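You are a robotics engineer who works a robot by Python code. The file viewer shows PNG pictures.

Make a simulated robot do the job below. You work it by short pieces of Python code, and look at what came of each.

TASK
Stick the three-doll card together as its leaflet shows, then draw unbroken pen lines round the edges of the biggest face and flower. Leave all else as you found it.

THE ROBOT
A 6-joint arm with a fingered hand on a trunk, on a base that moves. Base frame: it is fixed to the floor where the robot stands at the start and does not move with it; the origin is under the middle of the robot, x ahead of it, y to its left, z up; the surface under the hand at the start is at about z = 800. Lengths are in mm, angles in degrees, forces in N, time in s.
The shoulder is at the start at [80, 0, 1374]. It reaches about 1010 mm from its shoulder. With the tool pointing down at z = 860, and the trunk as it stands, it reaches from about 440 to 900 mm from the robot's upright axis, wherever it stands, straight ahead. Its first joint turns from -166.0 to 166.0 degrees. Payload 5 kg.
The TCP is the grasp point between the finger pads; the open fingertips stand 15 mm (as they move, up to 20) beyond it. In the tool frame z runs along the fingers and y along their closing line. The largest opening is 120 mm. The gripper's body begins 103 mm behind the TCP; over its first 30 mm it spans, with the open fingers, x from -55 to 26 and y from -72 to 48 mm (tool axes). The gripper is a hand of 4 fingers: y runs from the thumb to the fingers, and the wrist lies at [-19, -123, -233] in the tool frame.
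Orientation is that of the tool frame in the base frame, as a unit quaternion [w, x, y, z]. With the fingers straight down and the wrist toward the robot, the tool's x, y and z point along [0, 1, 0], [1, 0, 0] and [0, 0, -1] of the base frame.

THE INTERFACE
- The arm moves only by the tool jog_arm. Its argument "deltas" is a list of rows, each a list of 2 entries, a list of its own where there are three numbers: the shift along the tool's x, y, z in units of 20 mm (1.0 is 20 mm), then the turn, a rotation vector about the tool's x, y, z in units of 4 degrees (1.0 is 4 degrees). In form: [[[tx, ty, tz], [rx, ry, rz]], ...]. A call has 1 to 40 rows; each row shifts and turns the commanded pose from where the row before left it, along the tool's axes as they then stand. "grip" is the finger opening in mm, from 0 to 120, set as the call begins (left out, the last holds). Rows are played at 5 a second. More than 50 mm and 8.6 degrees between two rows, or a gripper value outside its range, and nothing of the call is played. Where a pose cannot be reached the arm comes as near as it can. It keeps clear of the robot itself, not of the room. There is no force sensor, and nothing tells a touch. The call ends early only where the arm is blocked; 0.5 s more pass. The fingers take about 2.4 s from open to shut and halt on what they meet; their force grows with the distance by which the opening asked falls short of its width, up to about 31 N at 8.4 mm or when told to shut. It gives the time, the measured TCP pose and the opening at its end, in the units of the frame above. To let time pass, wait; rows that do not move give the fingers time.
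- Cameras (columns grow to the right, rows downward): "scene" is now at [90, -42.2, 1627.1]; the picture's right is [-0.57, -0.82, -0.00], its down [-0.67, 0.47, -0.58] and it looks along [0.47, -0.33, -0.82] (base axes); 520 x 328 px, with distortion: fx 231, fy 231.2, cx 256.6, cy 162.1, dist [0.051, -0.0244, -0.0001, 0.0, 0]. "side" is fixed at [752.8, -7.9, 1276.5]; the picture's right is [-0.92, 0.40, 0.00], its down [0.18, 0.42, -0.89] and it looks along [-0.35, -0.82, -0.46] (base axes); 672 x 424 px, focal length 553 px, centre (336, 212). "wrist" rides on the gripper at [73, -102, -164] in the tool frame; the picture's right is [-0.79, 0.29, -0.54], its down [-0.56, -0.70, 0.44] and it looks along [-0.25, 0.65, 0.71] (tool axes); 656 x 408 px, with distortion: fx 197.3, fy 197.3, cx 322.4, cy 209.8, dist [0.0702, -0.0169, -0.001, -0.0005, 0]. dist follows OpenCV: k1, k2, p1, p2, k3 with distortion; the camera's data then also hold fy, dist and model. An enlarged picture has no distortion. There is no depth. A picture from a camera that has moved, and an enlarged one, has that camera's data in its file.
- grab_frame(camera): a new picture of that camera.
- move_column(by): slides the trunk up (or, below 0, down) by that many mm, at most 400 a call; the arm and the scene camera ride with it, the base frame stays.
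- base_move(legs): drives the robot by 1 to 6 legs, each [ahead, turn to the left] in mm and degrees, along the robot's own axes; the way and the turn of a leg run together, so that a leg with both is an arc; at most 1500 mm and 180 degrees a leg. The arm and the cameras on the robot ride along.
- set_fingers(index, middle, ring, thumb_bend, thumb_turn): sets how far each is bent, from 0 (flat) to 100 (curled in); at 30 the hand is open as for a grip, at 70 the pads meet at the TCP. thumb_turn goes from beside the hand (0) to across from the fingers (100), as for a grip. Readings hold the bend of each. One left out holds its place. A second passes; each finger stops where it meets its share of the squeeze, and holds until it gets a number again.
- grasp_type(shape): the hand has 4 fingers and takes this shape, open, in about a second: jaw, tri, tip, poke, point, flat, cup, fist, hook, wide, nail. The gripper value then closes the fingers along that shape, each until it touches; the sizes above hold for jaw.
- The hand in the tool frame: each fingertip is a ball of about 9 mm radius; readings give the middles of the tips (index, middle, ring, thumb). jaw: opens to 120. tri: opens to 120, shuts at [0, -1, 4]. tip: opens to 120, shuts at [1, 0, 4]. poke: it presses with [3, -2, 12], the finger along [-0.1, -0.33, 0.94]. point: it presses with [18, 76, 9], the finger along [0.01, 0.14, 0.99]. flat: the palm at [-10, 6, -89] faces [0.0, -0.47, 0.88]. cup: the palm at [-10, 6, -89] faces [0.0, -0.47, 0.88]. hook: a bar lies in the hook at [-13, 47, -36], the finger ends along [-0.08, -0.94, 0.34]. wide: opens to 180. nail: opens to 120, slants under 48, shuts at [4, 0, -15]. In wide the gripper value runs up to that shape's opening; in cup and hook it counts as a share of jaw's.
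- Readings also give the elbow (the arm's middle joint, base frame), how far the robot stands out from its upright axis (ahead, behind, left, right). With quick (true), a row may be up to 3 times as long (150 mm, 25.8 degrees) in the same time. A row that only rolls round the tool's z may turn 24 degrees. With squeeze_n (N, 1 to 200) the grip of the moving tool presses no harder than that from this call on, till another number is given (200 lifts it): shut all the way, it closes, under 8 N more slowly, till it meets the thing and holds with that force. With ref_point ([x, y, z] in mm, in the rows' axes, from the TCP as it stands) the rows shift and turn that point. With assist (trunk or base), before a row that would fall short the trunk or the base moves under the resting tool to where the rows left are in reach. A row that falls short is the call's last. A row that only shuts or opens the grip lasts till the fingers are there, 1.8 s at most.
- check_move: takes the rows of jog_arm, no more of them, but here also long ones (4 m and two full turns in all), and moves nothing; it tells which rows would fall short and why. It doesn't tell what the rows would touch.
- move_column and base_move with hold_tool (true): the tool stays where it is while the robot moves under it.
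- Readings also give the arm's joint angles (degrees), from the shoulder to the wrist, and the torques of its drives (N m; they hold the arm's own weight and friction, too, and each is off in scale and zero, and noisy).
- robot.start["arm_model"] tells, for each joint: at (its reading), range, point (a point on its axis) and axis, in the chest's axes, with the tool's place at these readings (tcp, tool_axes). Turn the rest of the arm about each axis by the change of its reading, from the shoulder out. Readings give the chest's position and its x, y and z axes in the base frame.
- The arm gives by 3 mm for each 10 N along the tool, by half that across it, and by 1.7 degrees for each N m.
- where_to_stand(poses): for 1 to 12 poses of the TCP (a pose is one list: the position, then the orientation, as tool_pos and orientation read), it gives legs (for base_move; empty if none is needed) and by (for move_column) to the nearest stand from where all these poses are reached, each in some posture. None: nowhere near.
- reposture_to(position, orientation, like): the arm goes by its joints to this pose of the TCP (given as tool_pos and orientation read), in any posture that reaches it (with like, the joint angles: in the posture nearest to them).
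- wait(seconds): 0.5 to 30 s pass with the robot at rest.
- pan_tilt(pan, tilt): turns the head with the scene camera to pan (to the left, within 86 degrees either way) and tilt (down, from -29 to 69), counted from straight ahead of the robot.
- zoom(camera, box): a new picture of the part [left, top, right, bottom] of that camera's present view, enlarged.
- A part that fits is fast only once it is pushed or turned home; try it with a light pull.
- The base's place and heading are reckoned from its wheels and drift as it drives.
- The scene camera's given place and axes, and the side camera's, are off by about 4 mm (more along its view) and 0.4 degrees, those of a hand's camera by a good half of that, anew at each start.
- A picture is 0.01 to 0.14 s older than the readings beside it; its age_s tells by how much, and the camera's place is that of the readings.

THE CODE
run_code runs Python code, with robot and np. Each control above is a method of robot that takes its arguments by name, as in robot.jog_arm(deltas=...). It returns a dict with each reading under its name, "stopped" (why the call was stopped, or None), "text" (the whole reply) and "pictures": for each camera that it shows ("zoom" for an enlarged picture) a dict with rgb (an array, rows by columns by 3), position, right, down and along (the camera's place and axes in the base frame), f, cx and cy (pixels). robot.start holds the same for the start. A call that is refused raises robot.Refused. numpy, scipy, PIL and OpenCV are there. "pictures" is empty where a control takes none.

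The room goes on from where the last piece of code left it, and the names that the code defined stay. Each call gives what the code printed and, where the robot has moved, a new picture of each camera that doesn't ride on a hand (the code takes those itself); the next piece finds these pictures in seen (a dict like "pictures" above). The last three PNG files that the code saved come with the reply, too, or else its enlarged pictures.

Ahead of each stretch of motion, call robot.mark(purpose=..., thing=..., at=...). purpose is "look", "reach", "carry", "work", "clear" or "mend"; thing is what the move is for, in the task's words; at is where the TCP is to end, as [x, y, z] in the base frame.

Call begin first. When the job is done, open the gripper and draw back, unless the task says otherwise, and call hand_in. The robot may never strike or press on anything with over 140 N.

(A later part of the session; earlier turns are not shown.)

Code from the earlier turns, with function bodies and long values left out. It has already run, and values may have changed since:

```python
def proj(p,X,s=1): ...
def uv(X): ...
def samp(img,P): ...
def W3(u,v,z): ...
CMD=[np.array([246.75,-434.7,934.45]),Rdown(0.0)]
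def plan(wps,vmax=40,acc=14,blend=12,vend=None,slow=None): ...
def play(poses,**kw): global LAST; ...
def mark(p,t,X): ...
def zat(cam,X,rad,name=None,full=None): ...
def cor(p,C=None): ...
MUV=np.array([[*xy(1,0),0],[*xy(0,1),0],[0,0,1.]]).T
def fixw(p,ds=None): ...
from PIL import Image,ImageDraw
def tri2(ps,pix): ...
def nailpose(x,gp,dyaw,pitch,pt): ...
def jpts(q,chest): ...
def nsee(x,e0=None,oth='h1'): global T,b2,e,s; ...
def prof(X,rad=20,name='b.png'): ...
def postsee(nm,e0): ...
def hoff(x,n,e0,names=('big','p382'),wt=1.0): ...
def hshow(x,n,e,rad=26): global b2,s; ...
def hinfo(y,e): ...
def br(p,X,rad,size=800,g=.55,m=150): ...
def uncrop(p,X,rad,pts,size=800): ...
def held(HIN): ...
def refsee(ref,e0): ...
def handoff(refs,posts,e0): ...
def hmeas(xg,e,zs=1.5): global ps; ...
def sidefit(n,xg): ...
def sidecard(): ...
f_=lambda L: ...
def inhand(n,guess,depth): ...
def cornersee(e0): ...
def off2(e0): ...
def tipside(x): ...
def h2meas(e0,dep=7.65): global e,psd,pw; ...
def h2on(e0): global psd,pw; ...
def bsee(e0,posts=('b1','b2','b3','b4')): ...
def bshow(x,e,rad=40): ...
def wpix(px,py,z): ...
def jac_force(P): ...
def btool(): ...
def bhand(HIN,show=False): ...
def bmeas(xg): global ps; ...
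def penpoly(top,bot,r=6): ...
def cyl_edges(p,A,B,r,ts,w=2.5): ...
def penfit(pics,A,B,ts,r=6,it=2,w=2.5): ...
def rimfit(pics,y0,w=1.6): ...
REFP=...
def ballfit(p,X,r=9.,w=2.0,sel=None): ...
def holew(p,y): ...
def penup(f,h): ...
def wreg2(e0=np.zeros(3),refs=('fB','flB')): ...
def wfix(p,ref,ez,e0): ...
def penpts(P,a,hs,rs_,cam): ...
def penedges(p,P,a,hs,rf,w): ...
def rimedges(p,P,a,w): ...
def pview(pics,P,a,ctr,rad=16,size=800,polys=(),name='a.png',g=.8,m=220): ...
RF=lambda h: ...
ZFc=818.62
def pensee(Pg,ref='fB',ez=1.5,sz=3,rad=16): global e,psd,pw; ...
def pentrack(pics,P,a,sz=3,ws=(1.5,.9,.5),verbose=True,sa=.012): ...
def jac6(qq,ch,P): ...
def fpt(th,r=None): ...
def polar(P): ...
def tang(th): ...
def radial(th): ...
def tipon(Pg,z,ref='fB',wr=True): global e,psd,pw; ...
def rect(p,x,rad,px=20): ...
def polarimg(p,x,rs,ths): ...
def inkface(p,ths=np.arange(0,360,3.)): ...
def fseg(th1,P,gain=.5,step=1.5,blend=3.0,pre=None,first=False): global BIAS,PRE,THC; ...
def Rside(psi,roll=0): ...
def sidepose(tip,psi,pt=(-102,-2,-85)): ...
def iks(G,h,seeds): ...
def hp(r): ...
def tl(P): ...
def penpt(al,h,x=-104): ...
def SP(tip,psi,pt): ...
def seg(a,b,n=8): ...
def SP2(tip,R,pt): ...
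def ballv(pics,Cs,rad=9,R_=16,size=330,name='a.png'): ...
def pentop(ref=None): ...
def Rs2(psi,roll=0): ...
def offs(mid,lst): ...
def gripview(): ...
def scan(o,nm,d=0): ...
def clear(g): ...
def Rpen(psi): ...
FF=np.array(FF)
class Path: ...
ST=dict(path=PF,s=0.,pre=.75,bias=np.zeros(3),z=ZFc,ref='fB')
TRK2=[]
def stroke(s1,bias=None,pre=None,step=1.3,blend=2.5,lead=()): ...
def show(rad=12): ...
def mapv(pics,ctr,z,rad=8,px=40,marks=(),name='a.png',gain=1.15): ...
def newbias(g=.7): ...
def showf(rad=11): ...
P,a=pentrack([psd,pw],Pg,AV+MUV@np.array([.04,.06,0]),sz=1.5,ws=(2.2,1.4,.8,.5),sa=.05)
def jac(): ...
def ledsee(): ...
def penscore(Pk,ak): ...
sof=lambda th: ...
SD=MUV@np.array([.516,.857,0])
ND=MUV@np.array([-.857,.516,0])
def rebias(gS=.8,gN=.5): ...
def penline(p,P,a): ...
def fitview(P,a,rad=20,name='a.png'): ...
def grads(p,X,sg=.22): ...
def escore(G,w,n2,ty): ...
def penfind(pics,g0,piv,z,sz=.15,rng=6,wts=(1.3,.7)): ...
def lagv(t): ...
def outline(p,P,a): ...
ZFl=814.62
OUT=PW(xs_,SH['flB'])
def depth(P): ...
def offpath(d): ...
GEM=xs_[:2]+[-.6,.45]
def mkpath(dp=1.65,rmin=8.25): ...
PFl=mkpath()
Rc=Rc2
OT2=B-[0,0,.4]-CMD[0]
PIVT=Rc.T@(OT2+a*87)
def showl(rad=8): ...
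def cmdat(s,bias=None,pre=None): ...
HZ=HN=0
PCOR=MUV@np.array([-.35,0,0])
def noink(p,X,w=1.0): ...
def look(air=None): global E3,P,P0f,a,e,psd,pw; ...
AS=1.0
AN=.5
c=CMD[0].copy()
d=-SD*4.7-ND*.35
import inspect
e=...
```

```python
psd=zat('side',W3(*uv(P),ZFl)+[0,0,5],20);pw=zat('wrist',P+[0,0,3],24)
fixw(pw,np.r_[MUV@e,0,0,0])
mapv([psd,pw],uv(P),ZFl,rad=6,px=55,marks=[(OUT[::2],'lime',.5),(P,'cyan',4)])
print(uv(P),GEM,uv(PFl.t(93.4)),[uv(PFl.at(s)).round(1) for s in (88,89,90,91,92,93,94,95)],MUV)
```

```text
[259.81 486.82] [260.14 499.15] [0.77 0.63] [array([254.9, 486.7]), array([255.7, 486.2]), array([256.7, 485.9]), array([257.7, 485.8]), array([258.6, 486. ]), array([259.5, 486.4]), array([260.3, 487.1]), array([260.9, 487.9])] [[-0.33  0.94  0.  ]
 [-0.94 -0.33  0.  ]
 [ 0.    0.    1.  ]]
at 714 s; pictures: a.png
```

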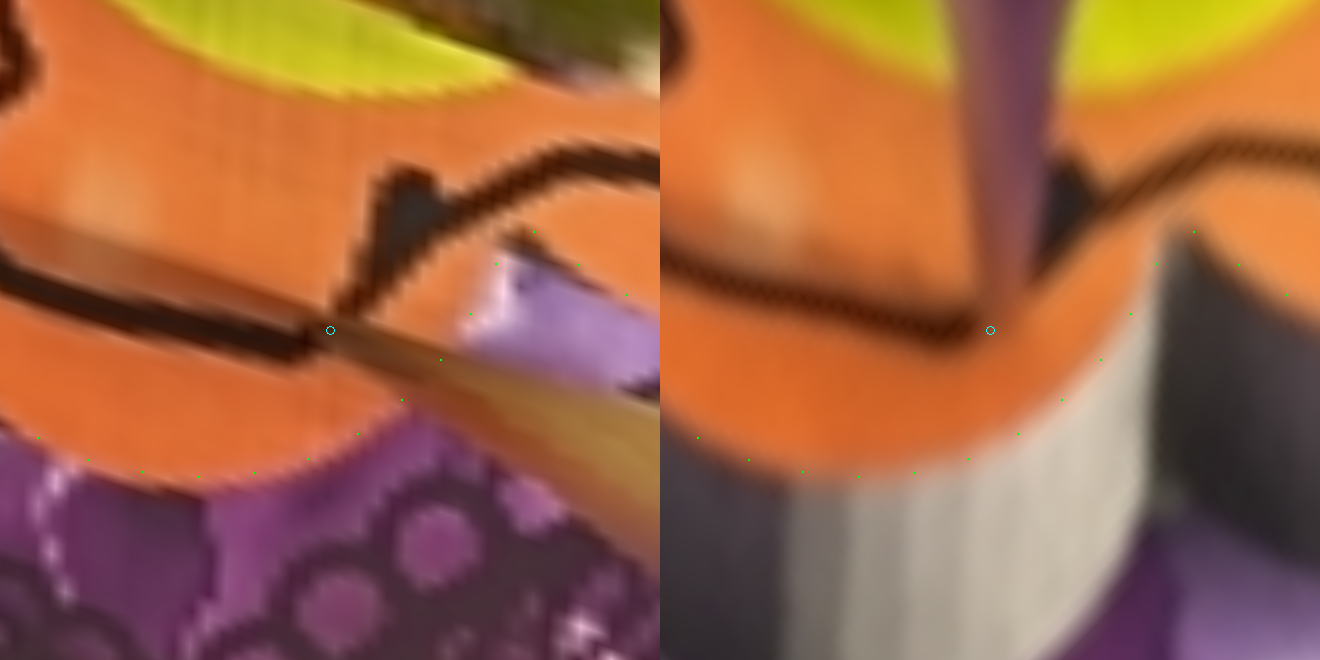

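```python
print(uv(SD),uv(ND))
p1=CMD[0]+MUV@np.array([-1.25,-.15,0.]);mark('work','pen line round the biggest flower',p1)
play([(p1,Rc),(p1,Rc)]);ST['s']=92.3;look()
mapv([psd,pw],uv(P),ZFl,rad=6,px=55,marks=[(OUT[::2],'lime',.5),(P,'cyan',4)])
```

```text
[0.52 0.86] [-0.86  0.52]
t 715.0 stop None uvz [258.07 483.89] 907.2 yaw -57.11 err uvz [ 0.53 -1.53] -0.52 rot [-0.42  0.13  0.19] gap 7.1 tips [8.6, 10.5, 3.4] [0.6, -14.5, 2.5] chest 1309.5 j6 -60.5
s 92.3 at 91.7 out 0.26 depth [1.44] gem 13.6 apex h -0.34 | t [ 0.7  -0.71] lag [-1.79 -0.34] model [-1.29 -0.19] defl [7.04 3.85] 0.01 hand [-1.11 -4.17] -0.11 (1.06) pre 1.45 lean [-2.5  0.2] score 0.84 0 tau5 2.74
at 715 s; pictures: scene, side, a.png
```

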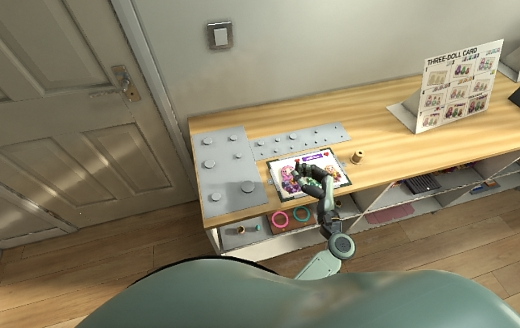

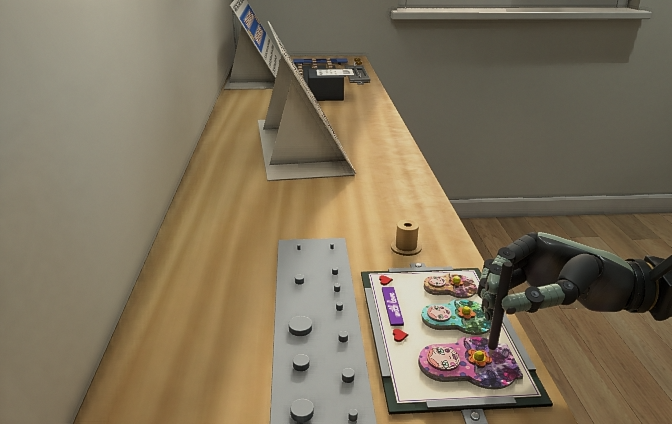

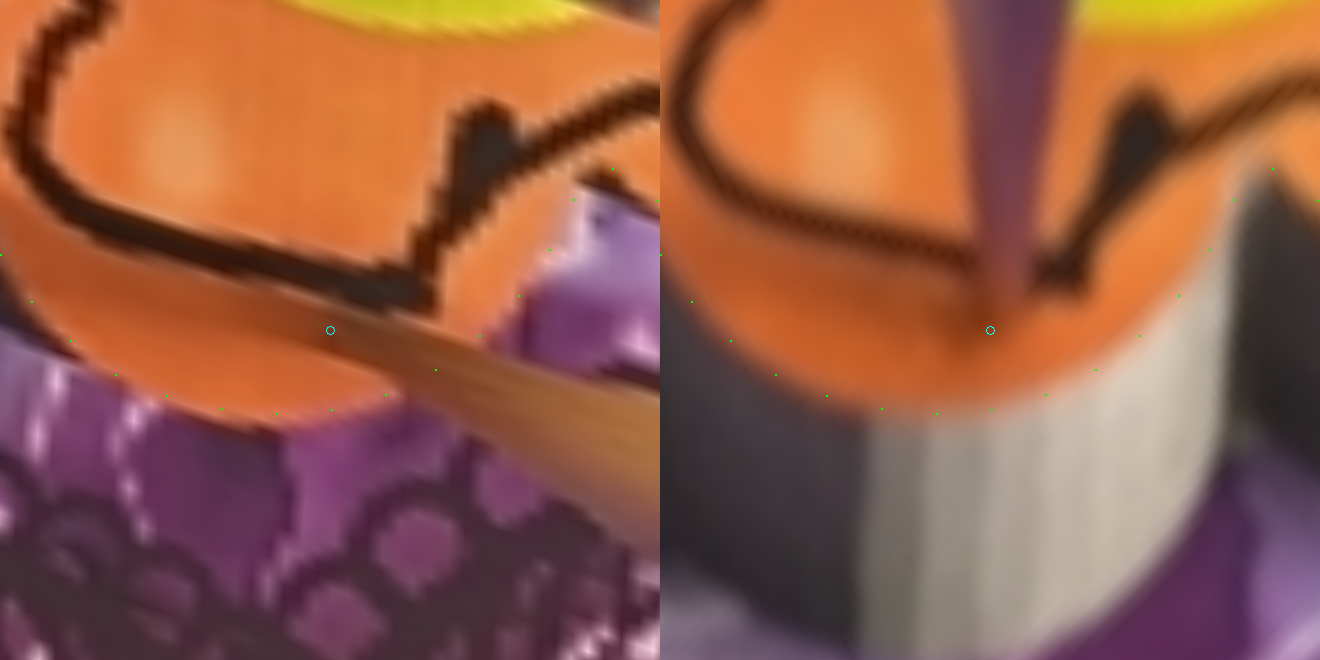

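```python
p1=CMD[0]+[0,0,20];mark('carry','pen, off the flower toward its holder',p1)
play([(CMD[0]+[0,0,3],Rc),(CMD[0]+[0,0,11],Rc),(p1,Rc)])
FC=W3(*GEM,ZFl)
psd=zat('side',FC,22);pw=zat('wrist',FC,24)
fixw(pw,np.r_[MUV@e,0,0,0])
mapv([psd,pw],GEM,ZFl,rad=17,px=20,marks=[(OUT[::2],'lime',.5)])
```

```text
t 716.0 stop None uvz [258.42 485.6 ] 927.4 yaw -57.09 err uvz [0.88 0.18] -0.32 rot [-0.43  0.21  0.19] gap 7.1 tips [8.6, 10.5, 3.4] [0.6, -14.5, 2.5] chest 1309.5 j6 -60.4
at 716 s; pictures: scene, side, a.png
```

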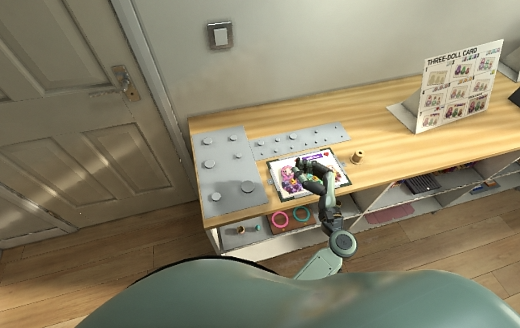

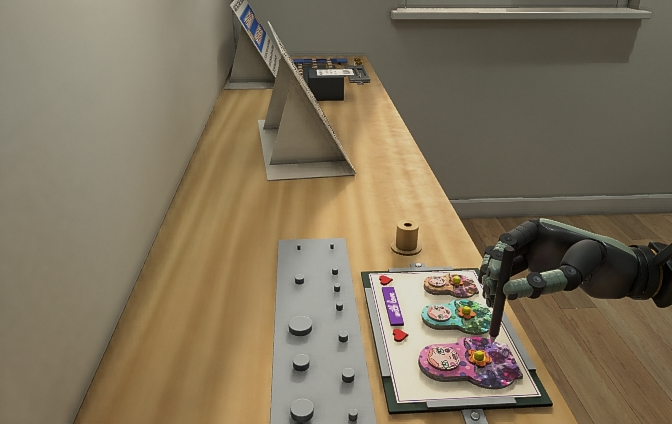

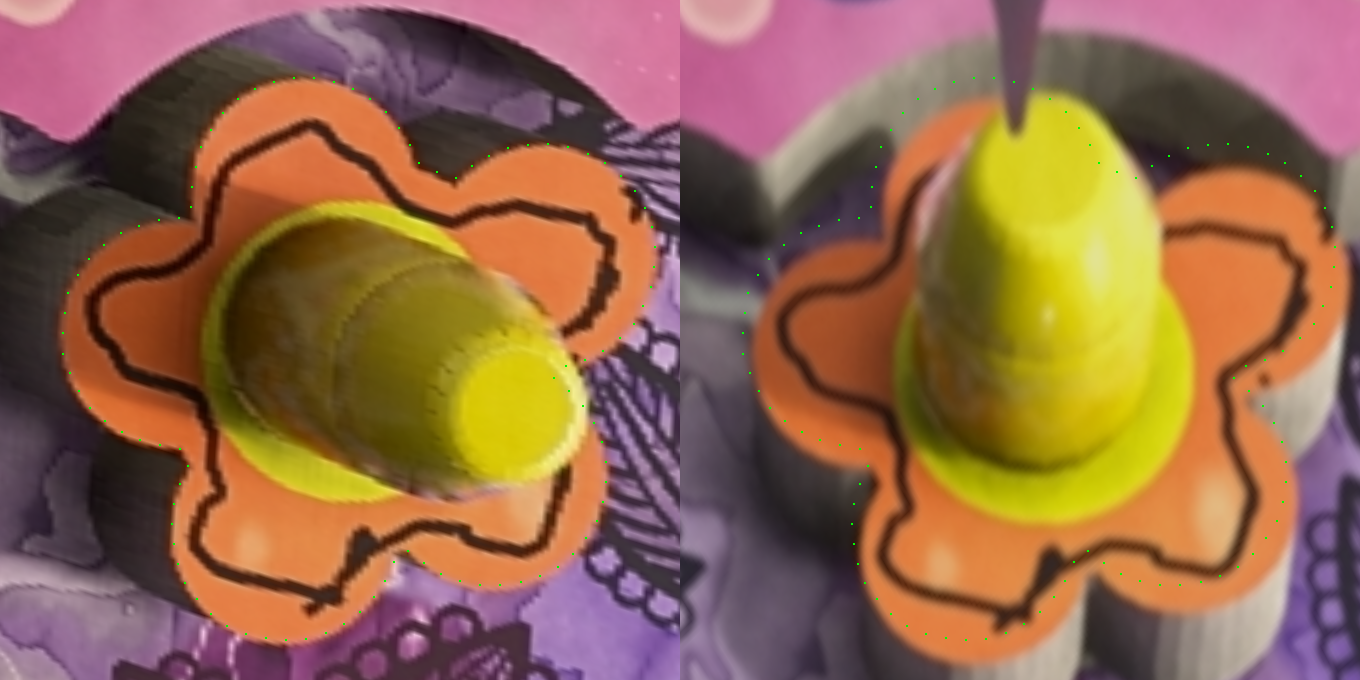

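```python
r=robot.zoom(camera='scene',box=[415,35,515,135]);Image.fromarray(r['pictures']['zoom']['rgb']).save('b.png')
r=robot.zoom(camera='scene',box=[455,80,500,125]);Image.fromarray(r['pictures']['zoom']['rgb']).save('c.png')
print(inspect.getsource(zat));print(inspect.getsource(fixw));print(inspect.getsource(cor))
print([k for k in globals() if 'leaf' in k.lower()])
import glob;print(glob.glob('*.png'))
```

```text
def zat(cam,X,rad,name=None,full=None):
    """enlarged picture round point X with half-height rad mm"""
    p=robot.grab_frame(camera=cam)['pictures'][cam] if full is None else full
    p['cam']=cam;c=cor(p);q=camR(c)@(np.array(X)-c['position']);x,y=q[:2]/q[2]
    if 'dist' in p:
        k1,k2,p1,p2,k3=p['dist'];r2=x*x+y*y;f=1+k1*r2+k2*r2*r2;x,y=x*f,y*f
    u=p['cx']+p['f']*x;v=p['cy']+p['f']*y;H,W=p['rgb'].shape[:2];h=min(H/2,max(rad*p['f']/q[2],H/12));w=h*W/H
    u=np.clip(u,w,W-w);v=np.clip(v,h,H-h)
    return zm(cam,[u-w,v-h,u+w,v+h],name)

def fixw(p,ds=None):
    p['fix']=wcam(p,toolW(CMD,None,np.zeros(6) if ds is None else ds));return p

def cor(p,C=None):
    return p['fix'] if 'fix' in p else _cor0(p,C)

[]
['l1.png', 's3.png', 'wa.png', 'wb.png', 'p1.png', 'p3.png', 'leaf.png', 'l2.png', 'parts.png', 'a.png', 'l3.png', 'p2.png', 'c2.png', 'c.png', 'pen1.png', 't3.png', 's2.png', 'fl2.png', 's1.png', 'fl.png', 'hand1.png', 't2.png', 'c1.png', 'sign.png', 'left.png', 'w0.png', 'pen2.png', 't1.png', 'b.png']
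at 716 s; pictures: b.png, c.png
```

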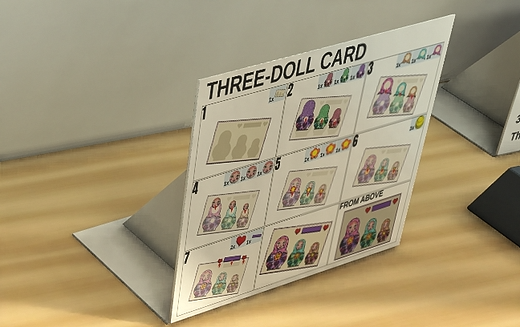

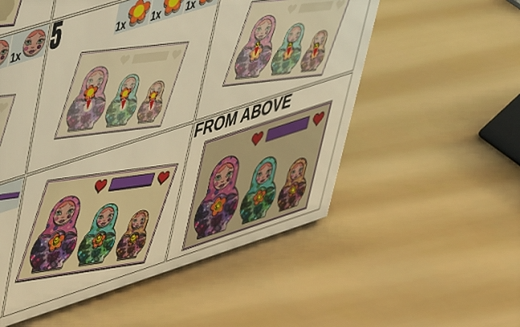

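```python
def flat(p,ctr,z,rad,px_):
    g=np.arange(-rad,rad,1/px_);U,V=np.meshgrid(g,-g);return samp(p['rgb'],proj(cor(p),W3(ctr[0]+U,ctr[1]+V,z))).astype(float),ctr[0]+U,ctr[1]+V
im,U_,V_=flat(psd,GEM,ZFl,17,20)
from matplotlib.path import Path as MP_
```

```text
Traceback (most recent call last):
  File "code457", line 4, in <module>
    from matplotlib.path import Path as MP_
ModuleNotFoundError: No module named 'matplotlib'
at 716 s; pictures: none, as the robot has not moved
```

```python
dp=depth(W3(U_.ravel(),V_.ravel(),ZFl)).reshape(U_.shape)
imn=im*225/np.percentile(im.max(-1),90)
ink=(imn[...,0]<110)&(dp>.35)&(np.hypot(U_-GEM[0],V_-GEM[1])>7.2)
Ou=uv(OUT);cen=np.c_[U_[ink],V_[ink]]
from scipy.spatial import cKDTree
tr_=cKDTree(cen);d_,_=tr_.query(Ou);so=np.r_[0,np.cumsum(np.linalg.norm(np.diff(Ou,axis=0),axis=1))]
ang=np.degrees(np.arctan2(*(Ou-GEM).T[::-1]))
print(len(Ou),so[-1])
for i in range(0,len(Ou),3):print(int(ang[i]),round(d_[i]+.25,1),end=' | ')
o=imn.clip(0,255).astype(np.uint8).copy();o[ink]=(0,0,255);Image.fromarray(o).save('a.png')
```

```text
200 100.69641935780741
100 2.5 | 106 2.7 | 113 2.6 | 119 2.1 | 125 1.7 | 131 1.2 | 138 0.9 | 144 1.5 | 150 2.3 | 155 1.9 | 162 1.5 | 168 1.1 | 174 1.2 | -179 1.7 | -173 2.3 | -166 2.5 | -160 2.6 | -155 2.9 | -149 2.6 | -142 1.3 | -137 1.7 | -133 1.4 | -129 1.1 | -124 1.4 | -118 1.8 | -113 2.4 | -107 2.8 | -102 2.4 | -96 1.5 | -91 1.5 | -85 1.4 | -80 1.7 | -76 1.2 | -70 1.4 | -66 2.2 | -61 2.1 | -56 1.9 | -51 1.5 | -46 1.6 | -40 1.9 | -35 2.3 | -29 2.1 | -24 2.1 | -19 2.5 | -15 2.8 | -11 1.9 | -6 0.9 | -3 1.2 | 0 1.9 | 4 2.1 | 9 2.0 | 14 2.3 | 19 1.1 | 25 0.6 | 30 1.0 | 35 2.4 | 40 3.4 | 44 3.2 | 48 2.9 | 51 2.5 | 54 2.0 | 62 2.1 | 70 2.2 | 76 2.6 | 82 2.8 | 89 2.5 | 95 2.4 |
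at 716 s; pictures: a.png
```

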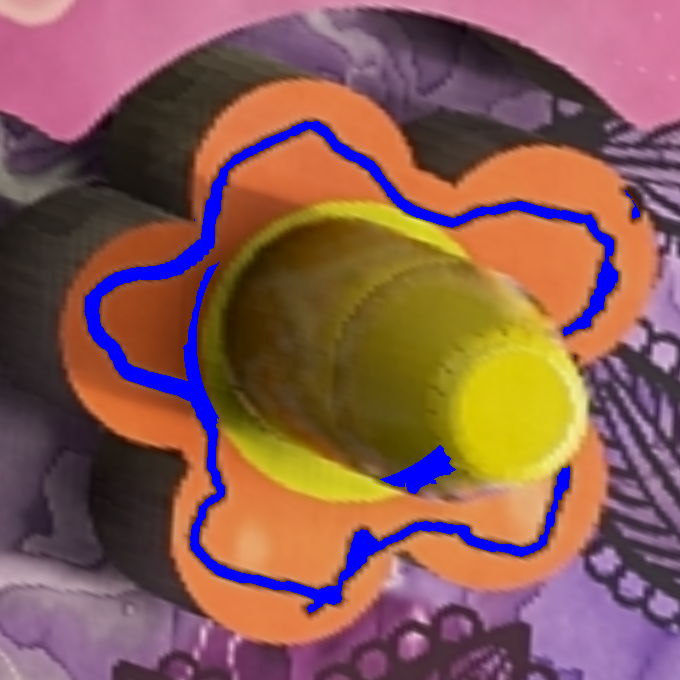

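```python
print(FF,ZFc)
ctrF=np.array(FF).ravel()[:2]
pf=zat('side',W3(*ctrF,ZFc),26)
mapv([REFP['side_f'],pf],ctrF,ZFc,rad=22,px=15)
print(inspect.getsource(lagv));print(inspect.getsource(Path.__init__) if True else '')
print(OT2,PIVT,HZ,HN,PCOR)
for t_ in TRK2:
    if 28<=t_['s']<=50:print(round(t_['s'],1),round(t_['at'],1),(uv(t_['P'])-GEM).round(1),'z',round(t_['P'][2]-ZFl,2),'lag',np.round([t_['lg']@SD,t_['lg']@ND],2),'pre',round(t_['pre'],2),'cmd',(uv(t_['cmd'])-GEM).round(1),round(t_['cmd'][2],2))
```

```text
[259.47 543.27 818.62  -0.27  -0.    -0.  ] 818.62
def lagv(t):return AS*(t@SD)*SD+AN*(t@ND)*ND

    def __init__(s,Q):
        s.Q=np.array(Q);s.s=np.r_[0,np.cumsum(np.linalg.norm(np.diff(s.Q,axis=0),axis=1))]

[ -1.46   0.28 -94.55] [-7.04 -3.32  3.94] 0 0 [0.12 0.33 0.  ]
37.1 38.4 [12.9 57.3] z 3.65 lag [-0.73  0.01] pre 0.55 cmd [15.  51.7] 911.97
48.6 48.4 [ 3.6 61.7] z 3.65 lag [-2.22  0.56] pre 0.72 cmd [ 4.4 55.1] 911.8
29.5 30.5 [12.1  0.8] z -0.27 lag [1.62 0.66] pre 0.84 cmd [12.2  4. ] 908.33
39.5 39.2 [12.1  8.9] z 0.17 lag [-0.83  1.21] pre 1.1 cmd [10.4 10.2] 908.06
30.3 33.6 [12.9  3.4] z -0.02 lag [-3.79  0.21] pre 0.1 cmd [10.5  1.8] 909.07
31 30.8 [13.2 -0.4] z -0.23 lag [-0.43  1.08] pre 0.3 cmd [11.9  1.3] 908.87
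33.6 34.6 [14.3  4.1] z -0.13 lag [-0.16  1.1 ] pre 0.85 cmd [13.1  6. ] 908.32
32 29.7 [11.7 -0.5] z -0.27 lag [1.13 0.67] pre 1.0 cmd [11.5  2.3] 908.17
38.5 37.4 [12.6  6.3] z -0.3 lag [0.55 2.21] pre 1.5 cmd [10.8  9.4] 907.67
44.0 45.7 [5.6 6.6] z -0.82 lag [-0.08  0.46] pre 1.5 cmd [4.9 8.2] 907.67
at 716 s; pictures: a.png
```

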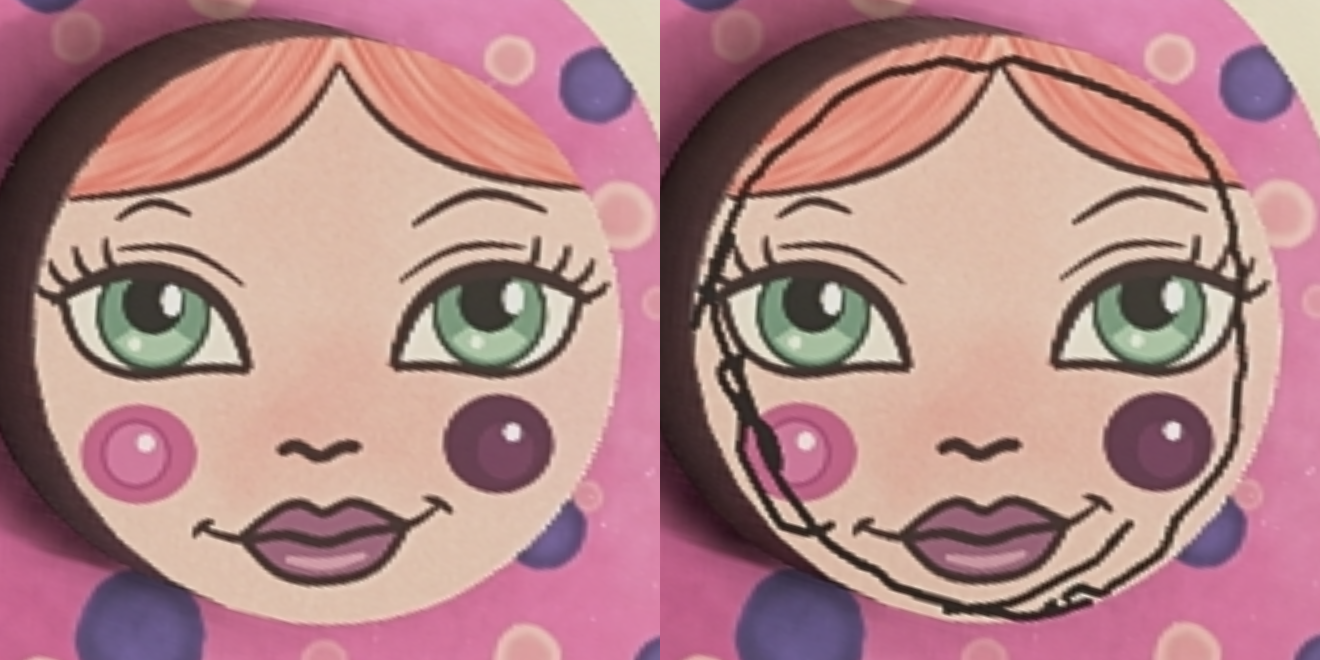

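```python
for s in range(33,48):print(s,(uv(PFl.at(s))-GEM).round(1),depth(PFl.at(s)).round(1),'cmd',(uv(cmdat(s,np.array([-1.26,1.68,0]),1.4))-GEM).round(1))
print(AS,AN,ST['bias']@SD,ST['bias']@ND,ST['free'])
for t_ in TRK2[-32:]:
    print(round(t_['s'],1),round(t_['at'],1),(uv(t_['P'])-GEM).round(1),'z',round(t_['P'][2]-ZFl,2),'lag',np.round([t_['lg']@SD,t_['lg']@ND],2),'pre',round(t_['pre'],2),'cmd',(uv(t_['cmd'])-GEM).round(1),round(t_['cmd'][2],2))
g0=CMD[0]+OT2-np.array([-1.3,1.,0]);g0[2]=CMD[0][2]+OT2[2]+1
p1_=zat('side',g0+[0,0,8],16);p2_=zat('wrist',g0+[0,0,3],20);fixw(p2_,np.r_[MUV@e,0,0,0])
Pa,aa,sc,s2=penfind([p1_,p2_],g0,CMD[0]+CMD[1]@PIVT,g0[2],sz=1.,rng=3);Pa=Pa+PCOR;print(uv(Pa)-GEM,Pa[2],'tip-cmd',uv(Pa)-uv(CMD[0]),Pa[2]-CMD[0][2],np.degrees(uv(aa)),sc,s2)
```

```text
33 [13.7  2.6] [1.7] cmd [12.8  3.2]
34 [14.   3.6] [1.7] cmd [13.   4.2]
35 [14.1  4.6] [1.7] cmd [12.9  5.2]
36 [13.8  5.6] [1.7] cmd [12.4  6. ]
37 [13.4  6.4] [1.7] cmd [11.8  6.7]
38 [12.7  7.2] [1.7] cmd [11.   7.3]
39 [11.8  7.7] [1.7] cmd [10.   7.6]
40 [10.9  8. ] [1.7] cmd [8.9 7.7]
41 [9.9 8.1] [1.7] cmd [7.9 7.6]
42 [8.9 8. ] [1.7] cmd [6.9 7.3]
43 [8.  7.6] [1.7] cmd [6.  6.7]
44 [7.2 7.1] [1.7] cmd [5.1 6.1]
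45 [6.3 6.6] [1.6] cmd [4.2 5.9]
46 [5.3 6.7] [1.5] cmd [3.4 6.4]
47 [4.4 7.1] [1.4] cmd [2.5 7. ]
1.0 0.5 -2.1014805 0.10007049999999992 [-1.4   1.17 -0.  ]
12.5 12.8 [-13.3  30.9] z 3.72 lag [-4.96 -2.05] pre 0.3 cmd [-11.6  20.6] 912.22
14.5 14.8 [-10.3  31.3] z 8.11 lag [-4.07 -2.08] pre -4.7 cmd [-8.2 21.8] 917.22
0.0 0.8 [ -3.9 -13.4] z 3.95 lag [0.05 0.81] pre -3.5 cmd [ -4.4 -11.8] 913.1
6.0 6.7 [  1.  -10.7] z -0.18 lag [0.12 0.18] pre 0.3 cmd [ 0.7 -9. ] 908.87
6.0 6.5 [  0.4 -10.6] z -0.34 lag [ 0.3  -0.39] pre 0.3 cmd [ 0.7 -9. ] 908.87
12.0 11.9 [ 5.7 -9.2] z -0.32 lag [-0.63 -0.66] pre 0.69 cmd [ 5.7 -8.6] 908.48
21.0 21.5 [11.1 -6. ] z 0.09 lag [ 0.3  -0.25] pre 0.7 cmd [11.2 -4.4] 908.47
19.5 20.1 [10.8 -7.1] z -0.5 lag [-0.95 -0.98] pre 1.1 cmd [10.9 -7. ] 908.07
27.0 24.7 [10.1 -2.9] z -0.26 lag [1.92 1.31] pre 1.19 cmd [9.8 0.9] 907.98
29.5 30.5 [12.1  0.8] z -0.27 lag [1.62 0.66] pre 0.84 cmd [12.2  4. ] 908.33
39.5 39.2 [12.1  8.9] z 0.17 lag [-0.83  1.21] pre 1.1 cmd [10.4 10.2] 908.06
30.3 33.6 [12.9  3.4] z -0.02 lag [-3.79  0.21] pre 0.1 cmd [10.5  1.8] 909.07
31 30.8 [13.2 -0.4] z -0.23 lag [-0.43  1.08] pre 0.3 cmd [11.9  1.3] 908.87
33.6 34.6 [14.3  4.1] z -0.13 lag [-0.16  1.1 ] pre 0.85 cmd [13.1  6. ] 908.32
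32 29.7 [11.7 -0.5] z -0.27 lag [1.13 0.67] pre 1.0 cmd [11.5  2.3] 908.17
38.5 37.4 [12.6  6.3] z -0.3 lag [0.55 2.21] pre 1.5 cmd [10.8  9.4] 907.67
44.0 45.7 [5.6 6.6] z -0.82 lag [-0.08  0.46] pre 1.5 cmd [4.9 8.2] 907.67
52.0 53.3 [-0.6 10.5] z -0.56 lag [1.04 0.01] pre 1.55 cmd [-0.3 12.9] 907.62
59.5 59.4 [-5.7  9.1] z -0.39 lag [-0.23  0.04] pre 1.55 cmd [-6.  10.4] 907.62
63.4 60.7 [-6.3  7.8] z -0.44 lag [-2.81 -0.84] pre 1.5 cmd [-7.2  6.4] 907.67
63.4 63.5 [-6.8  5.3] z -0.26 lag [-0.8  -0.56] pre 1.1 cmd [-7.   5.8] 908.07
69.0 65.3 [-8.2  3.8] z -0.33 lag [-3.93  2.25] pre 1.25 cmd [-12.3   3. ] 907.92
68 67.5 [-10.2   3.5] z -0.33 lag [-1.54  1.08] pre 0.85 cmd [-12.1   4.2] 908.32
73.0 72.4 [-11.4  -0.3] z -0.24 lag [-1.93  0.1 ] pre 0.9 cmd [-12.7  -0.5] 908.27
77.8 78.6 [-6.9 -3.3] z -0.17 lag [-1.72  0.76] pre 1.2 cmd [-8.7 -2.9] 907.97
82.5 82.7 [-6.1 -7.7] z -0.29 lag [-2.69  1.  ] pre 1.1 cmd [-8.5 -8. ] 908.07
88.5 88.5 [ -4.5 -12.2] z -0.91 lag [-2.75  0.48] pre 1.2 cmd [ -6.6 -12.9] 907.97
88.5 86.7 [ -6.1 -11.5] z -0.33 lag [-2.54 -1.23] pre 1.2 cmd [ -6.6 -12.9] 907.97
91.5 92.3 [ -1.3 -12.7] z -0.33 lag [-2.28 -0.19] pre 1.45 cmd [ -2.5 -13.3] 907.72
96.6 96.4 [ 0.9 -9.6] z -0.32 lag [-1.05 -0.7 ] pre 1.6 cmd [ 0.8 -9.4] 907.57
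93 93.4 [ -0.3 -12.3] z -0.3 lag [-2.75 -0.71] pre 1.45 cmd [ -1.3 -13.6] 907.72
92.3 91.7 [ -1.7 -13.5] z -0.34 lag [-1.79 -0.34] pre 1.45 cmd [ -2.6 -13.7] 907.72
[ -1.73 -12.43] 833.5039433505922 tip-cmd [0.87 1.29] -94.21296517748067 [-2.54  0.04] 0.9976854296503405 0
at 716 s; pictures: 3788_zoom.png, 3790_zoom.png
```

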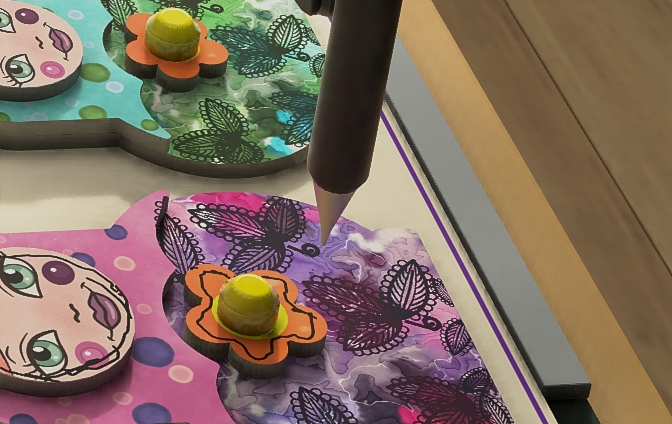

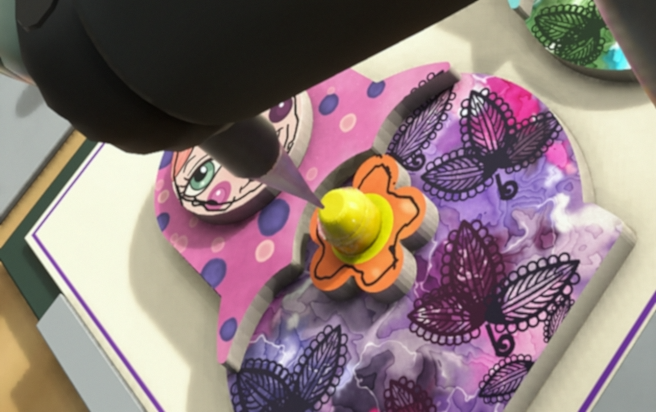

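```python
OFFA=np.array([.6,1.2])
pt0=GEM+[12.7,5.9];c1=W3(*(pt0-OFFA),ZFl+94.3+3.5)
mark('work','pen line round the biggest flower',c1)
play(plan([(W3(*uv(c1),CMD[0][2]-2),Rc),(c1,Rc)],vmax=12,acc=6,blend=4)+[(c1,Rc)])
ST.update(s=36.5,free=(CMD[0]+OT2-W3(*pt0,0))*[1,1,0]);look(air=3.5);print(uv(P)-GEM,uv(P)-uv(CMD[0]))
mapv([psd,pw],GEM+[10,6],ZFl,rad=9,px=36,marks=[(OUT[::2],'lime',.5),(W3(*uv(P),ZFl),'cyan',4)])
```

```text
t 717.2 stop None uvz [274.47 503.94] 913.2 yaw -57.12 err uvz [2.23 0.09] 0.78 rot [-0.4  -0.03  0.2 ] gap 7.1 tips [8.6, 10.5, 3.4] [0.6, -14.5, 2.5] chest 1309.5 j6 -58.8
s 36.5 at 35.7 out 1.28 depth [0.44] gem 16.18 apex h 4.7 | t [0.67 0.74] lag [-3.52  1.21] model [-1.6   0.53] defl [8.16 1.88] 0.07 hand [-0.51 -3.69] 0.25 (1.18) pre -3.25 lean [-4.4  0.4] score 0.6 0.58 tau5 2.51
[15.17  5.62] [3.07 0.92]
at 717 s; pictures: scene, side, a.png
```

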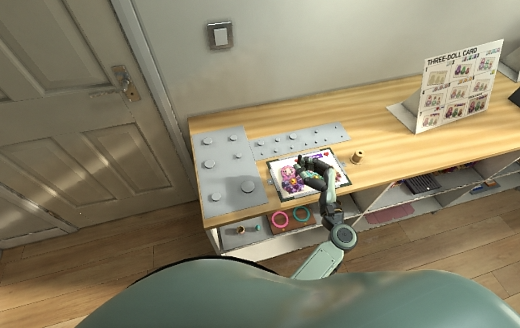

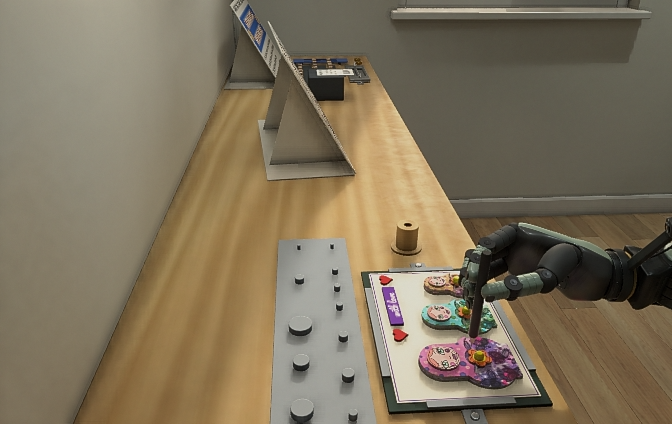

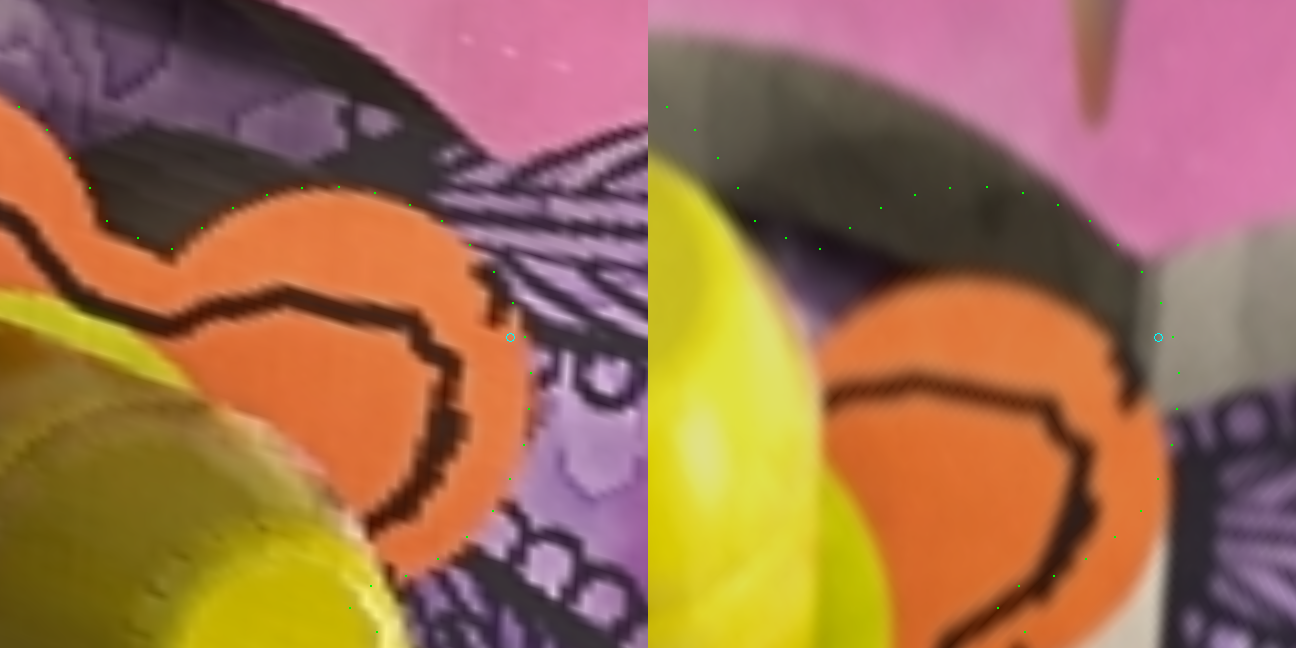

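```python
print(ST['dw'],e);ds=MUV.T@(cor(psd)['position']-W3(*(GEM+[13,6]),ZFl));print(ds/ds[2])
mapv([psd,pw],GEM+[17,7],ZFl,rad=11,px=30,marks=[(OUT[::2],'lime',.5)])
```

```text
[-0.01 -1.11  1.  ] [ 2.9  -2.06  0.  ]
[-1.12  0.45  1.  ]
at 717 s; pictures: a.png
```

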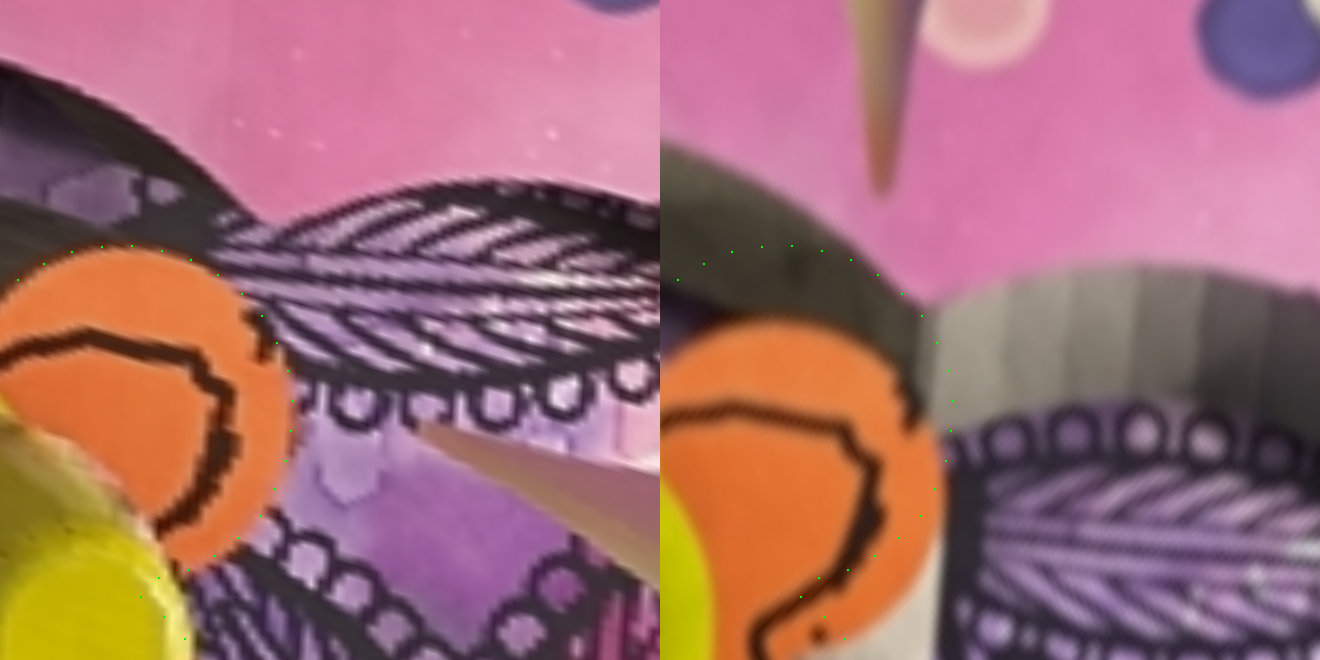

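```python
c2=W3(*(uv(CMD[0])+[-.1,-.5]),908.0)
play([(CMD[0]*.5+c2*.5,Rc),(CMD[0]*.15+c2*.85,Rc),(c2,Rc),(c2,Rc)])
ST.update(s=37,free=(CMD[0]+OT2-W3(*(GEM+[12.6,6.]),0))*[1,1,0]);look();print(uv(P)-GEM,uv(P)-uv(CMD[0]))
mapv([psd,pw],GEM+[10,6],ZFl,rad=9,px=36,marks=[(OUT[::2],'lime',.5),(W3(*uv(P),ZFl),'cyan',4)])
```

```text
t 718.1 stop None uvz [272.82 501.98] 907.8 yaw -57.11 err uvz [ 0.68 -1.37] -0.2 rot [-0.26  0.14  0.18] gap 7.1 tips [8.9, 12.2, 3.9] [0.6, -14.5, 2.5] chest 1309.5 j6 -58.7
s 37 at 37.9 out -1.46 depth [3.17] gem 13.22 apex h 0.04 | t [0.19 0.98] lag [-2.59 -2.09] model [-1.72  0.56] defl [6.86 4.39] -0.29 hand [-0.13 -2.9 ] 0.37 (0.18) pre 1.17 lean [-1.4 -0.2] score 0.71 0.56 tau5 2.64
[11.76  6.03] [-0.24  1.83]
at 718 s; pictures: scene, side, a.png
```

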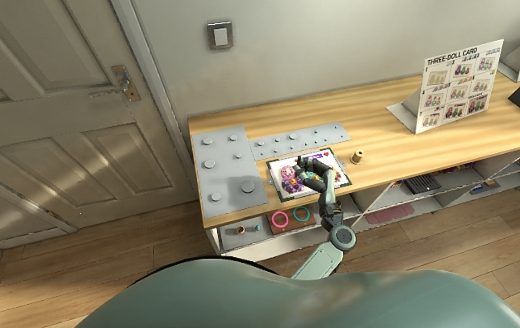

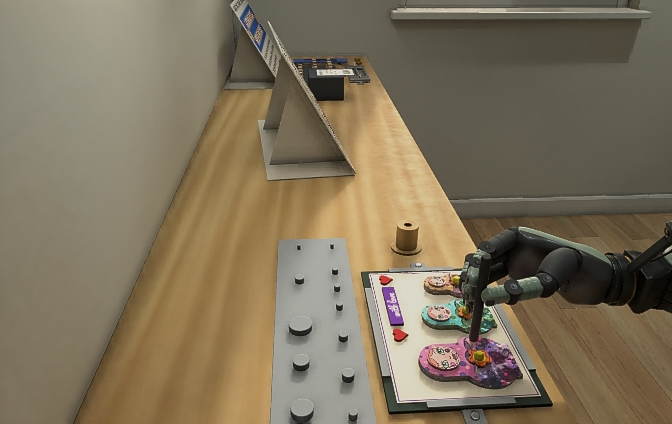

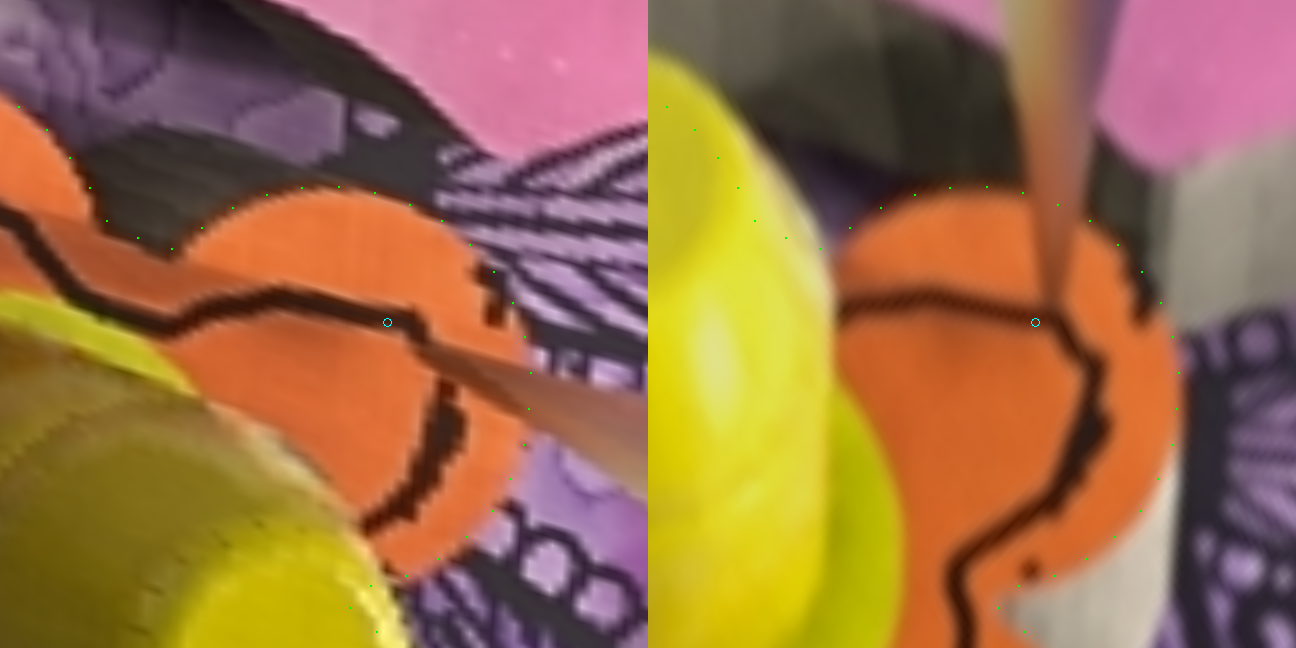

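```python
def go2(pts,s,z=907.6):
    Q=[W3(*(GEM+np.array(p[:2])),p[2] if len(p)>2 else z) for p in pts];mark('work','pen line round the biggest flower',Q[-1])
    play([(q,Rc) for q in Q+Q[-1:]]);ST['s']=s;look();print(uv(P)-GEM,uv(P)-uv(CMD[0]))
    mapv([psd,pw],GEM+[10,6],ZFl,rad=7,px=46,marks=[(OUT[::2],'lime',.5),(W3(*uv(P),ZFl),'cyan',4)])
print(uv(CMD[0])-GEM)
ST['free']=(ST['free']+np.array([0,0,0]))*.5
go2([(11.9,4.5,907.55),(11.5,5.6,907.5),(11.0,6.8,907.5)],39)
```

```text
[12.   4.2]
t 719.0 stop None uvz [272.09 506.49] 906.3 yaw -56.94 err uvz [0.95 0.55] -1.2 rot [-0.27  0.24  0.35] gap 7.1 tips [8.9, 12.2, 3.9] [0.6, -14.5, 2.5] chest 1309.5 j6 -58.3
s 39 at 39.7 out 0.11 depth [1.6] gem 13.83 apex h -0.36 | t [-0.25  0.97] lag [-2.35 -1.38] model [-2.19  0.6 ] defl [6.51 4.19] 0.34 hand [-0.02 -3.41] -0.16 (0.03) pre 1.67 lean [-1.7 -0.6] score 0.74 0 tau5 2.58
[11.24  8.05] [0.24 1.25]
at 719 s; pictures: scene, side, a.png
```

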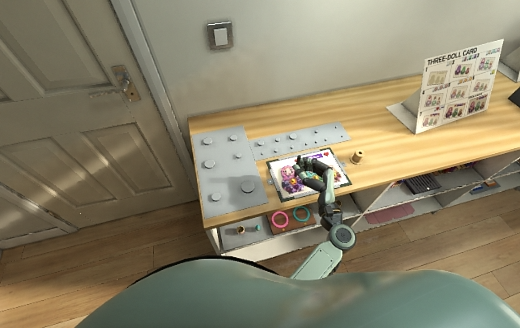

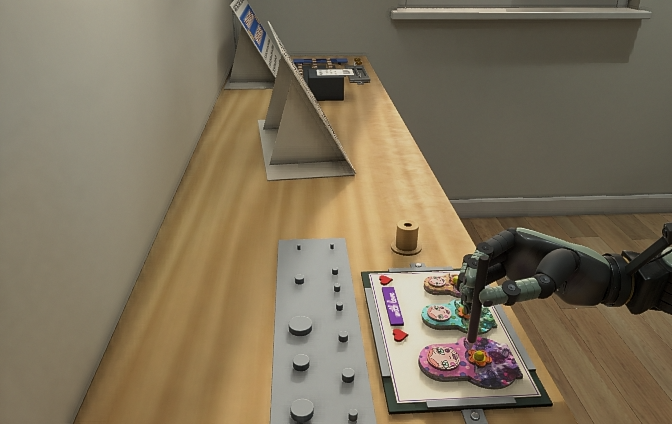

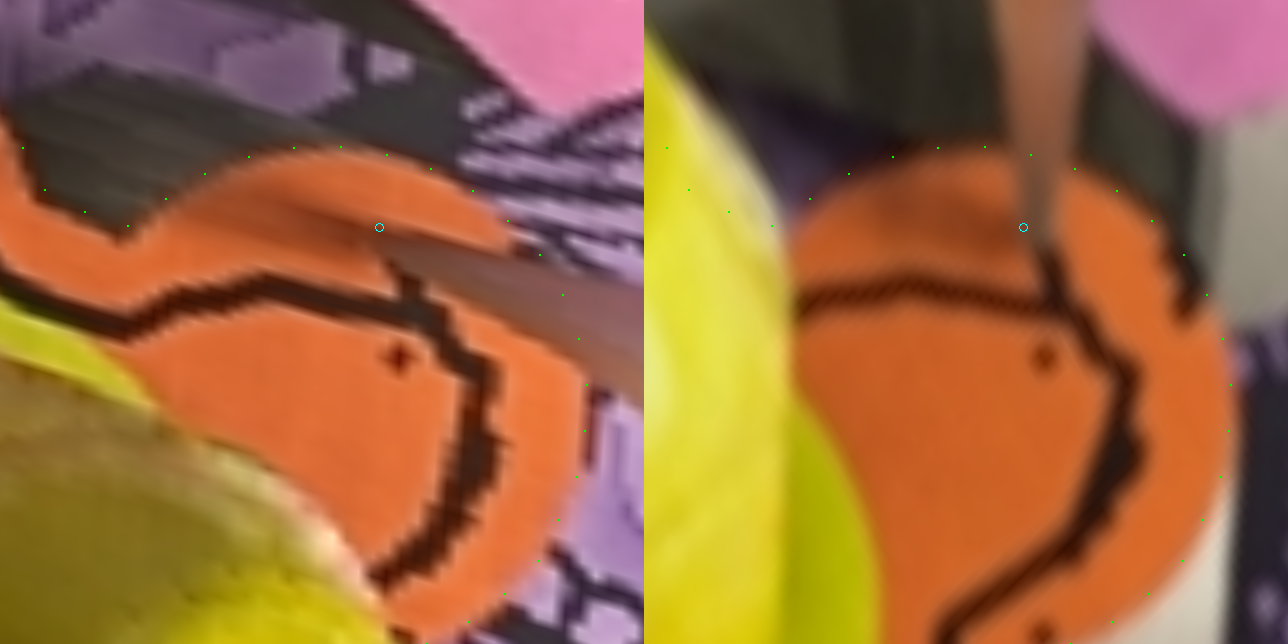

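```python
go2([(9.9,7.2,907.55),(8.7,7.25,907.6),(7.5,6.9,907.65)],42.3)
```

```text
t 720.0 stop None uvz [269.41 505.66] 906.9 yaw -57.19 err uvz [ 1.78 -0.39] -0.75 rot [-0.34  0.13  0.11] gap 7.1 tips [8.9, 12.2, 3.9] [0.6, -14.5, 2.5] chest 1309.5 j6 -58.1
s 42.3 at 42.75 out -0.18 depth [1.88] gem 11.21 apex h -0.49 | t [-0.85  0.53] lag [-2.11 -0.6 ] model [-2.88  0.41] defl [6.51 3.96] 0.3 hand [-0.27 -3.97] -0.42 (0.19) pre 1.52 lean [-2. -0.] score 0.75 0 tau5 2.4
[8.29 7.54] [0.79 0.64]
at 720 s; pictures: scene, side, a.png
```

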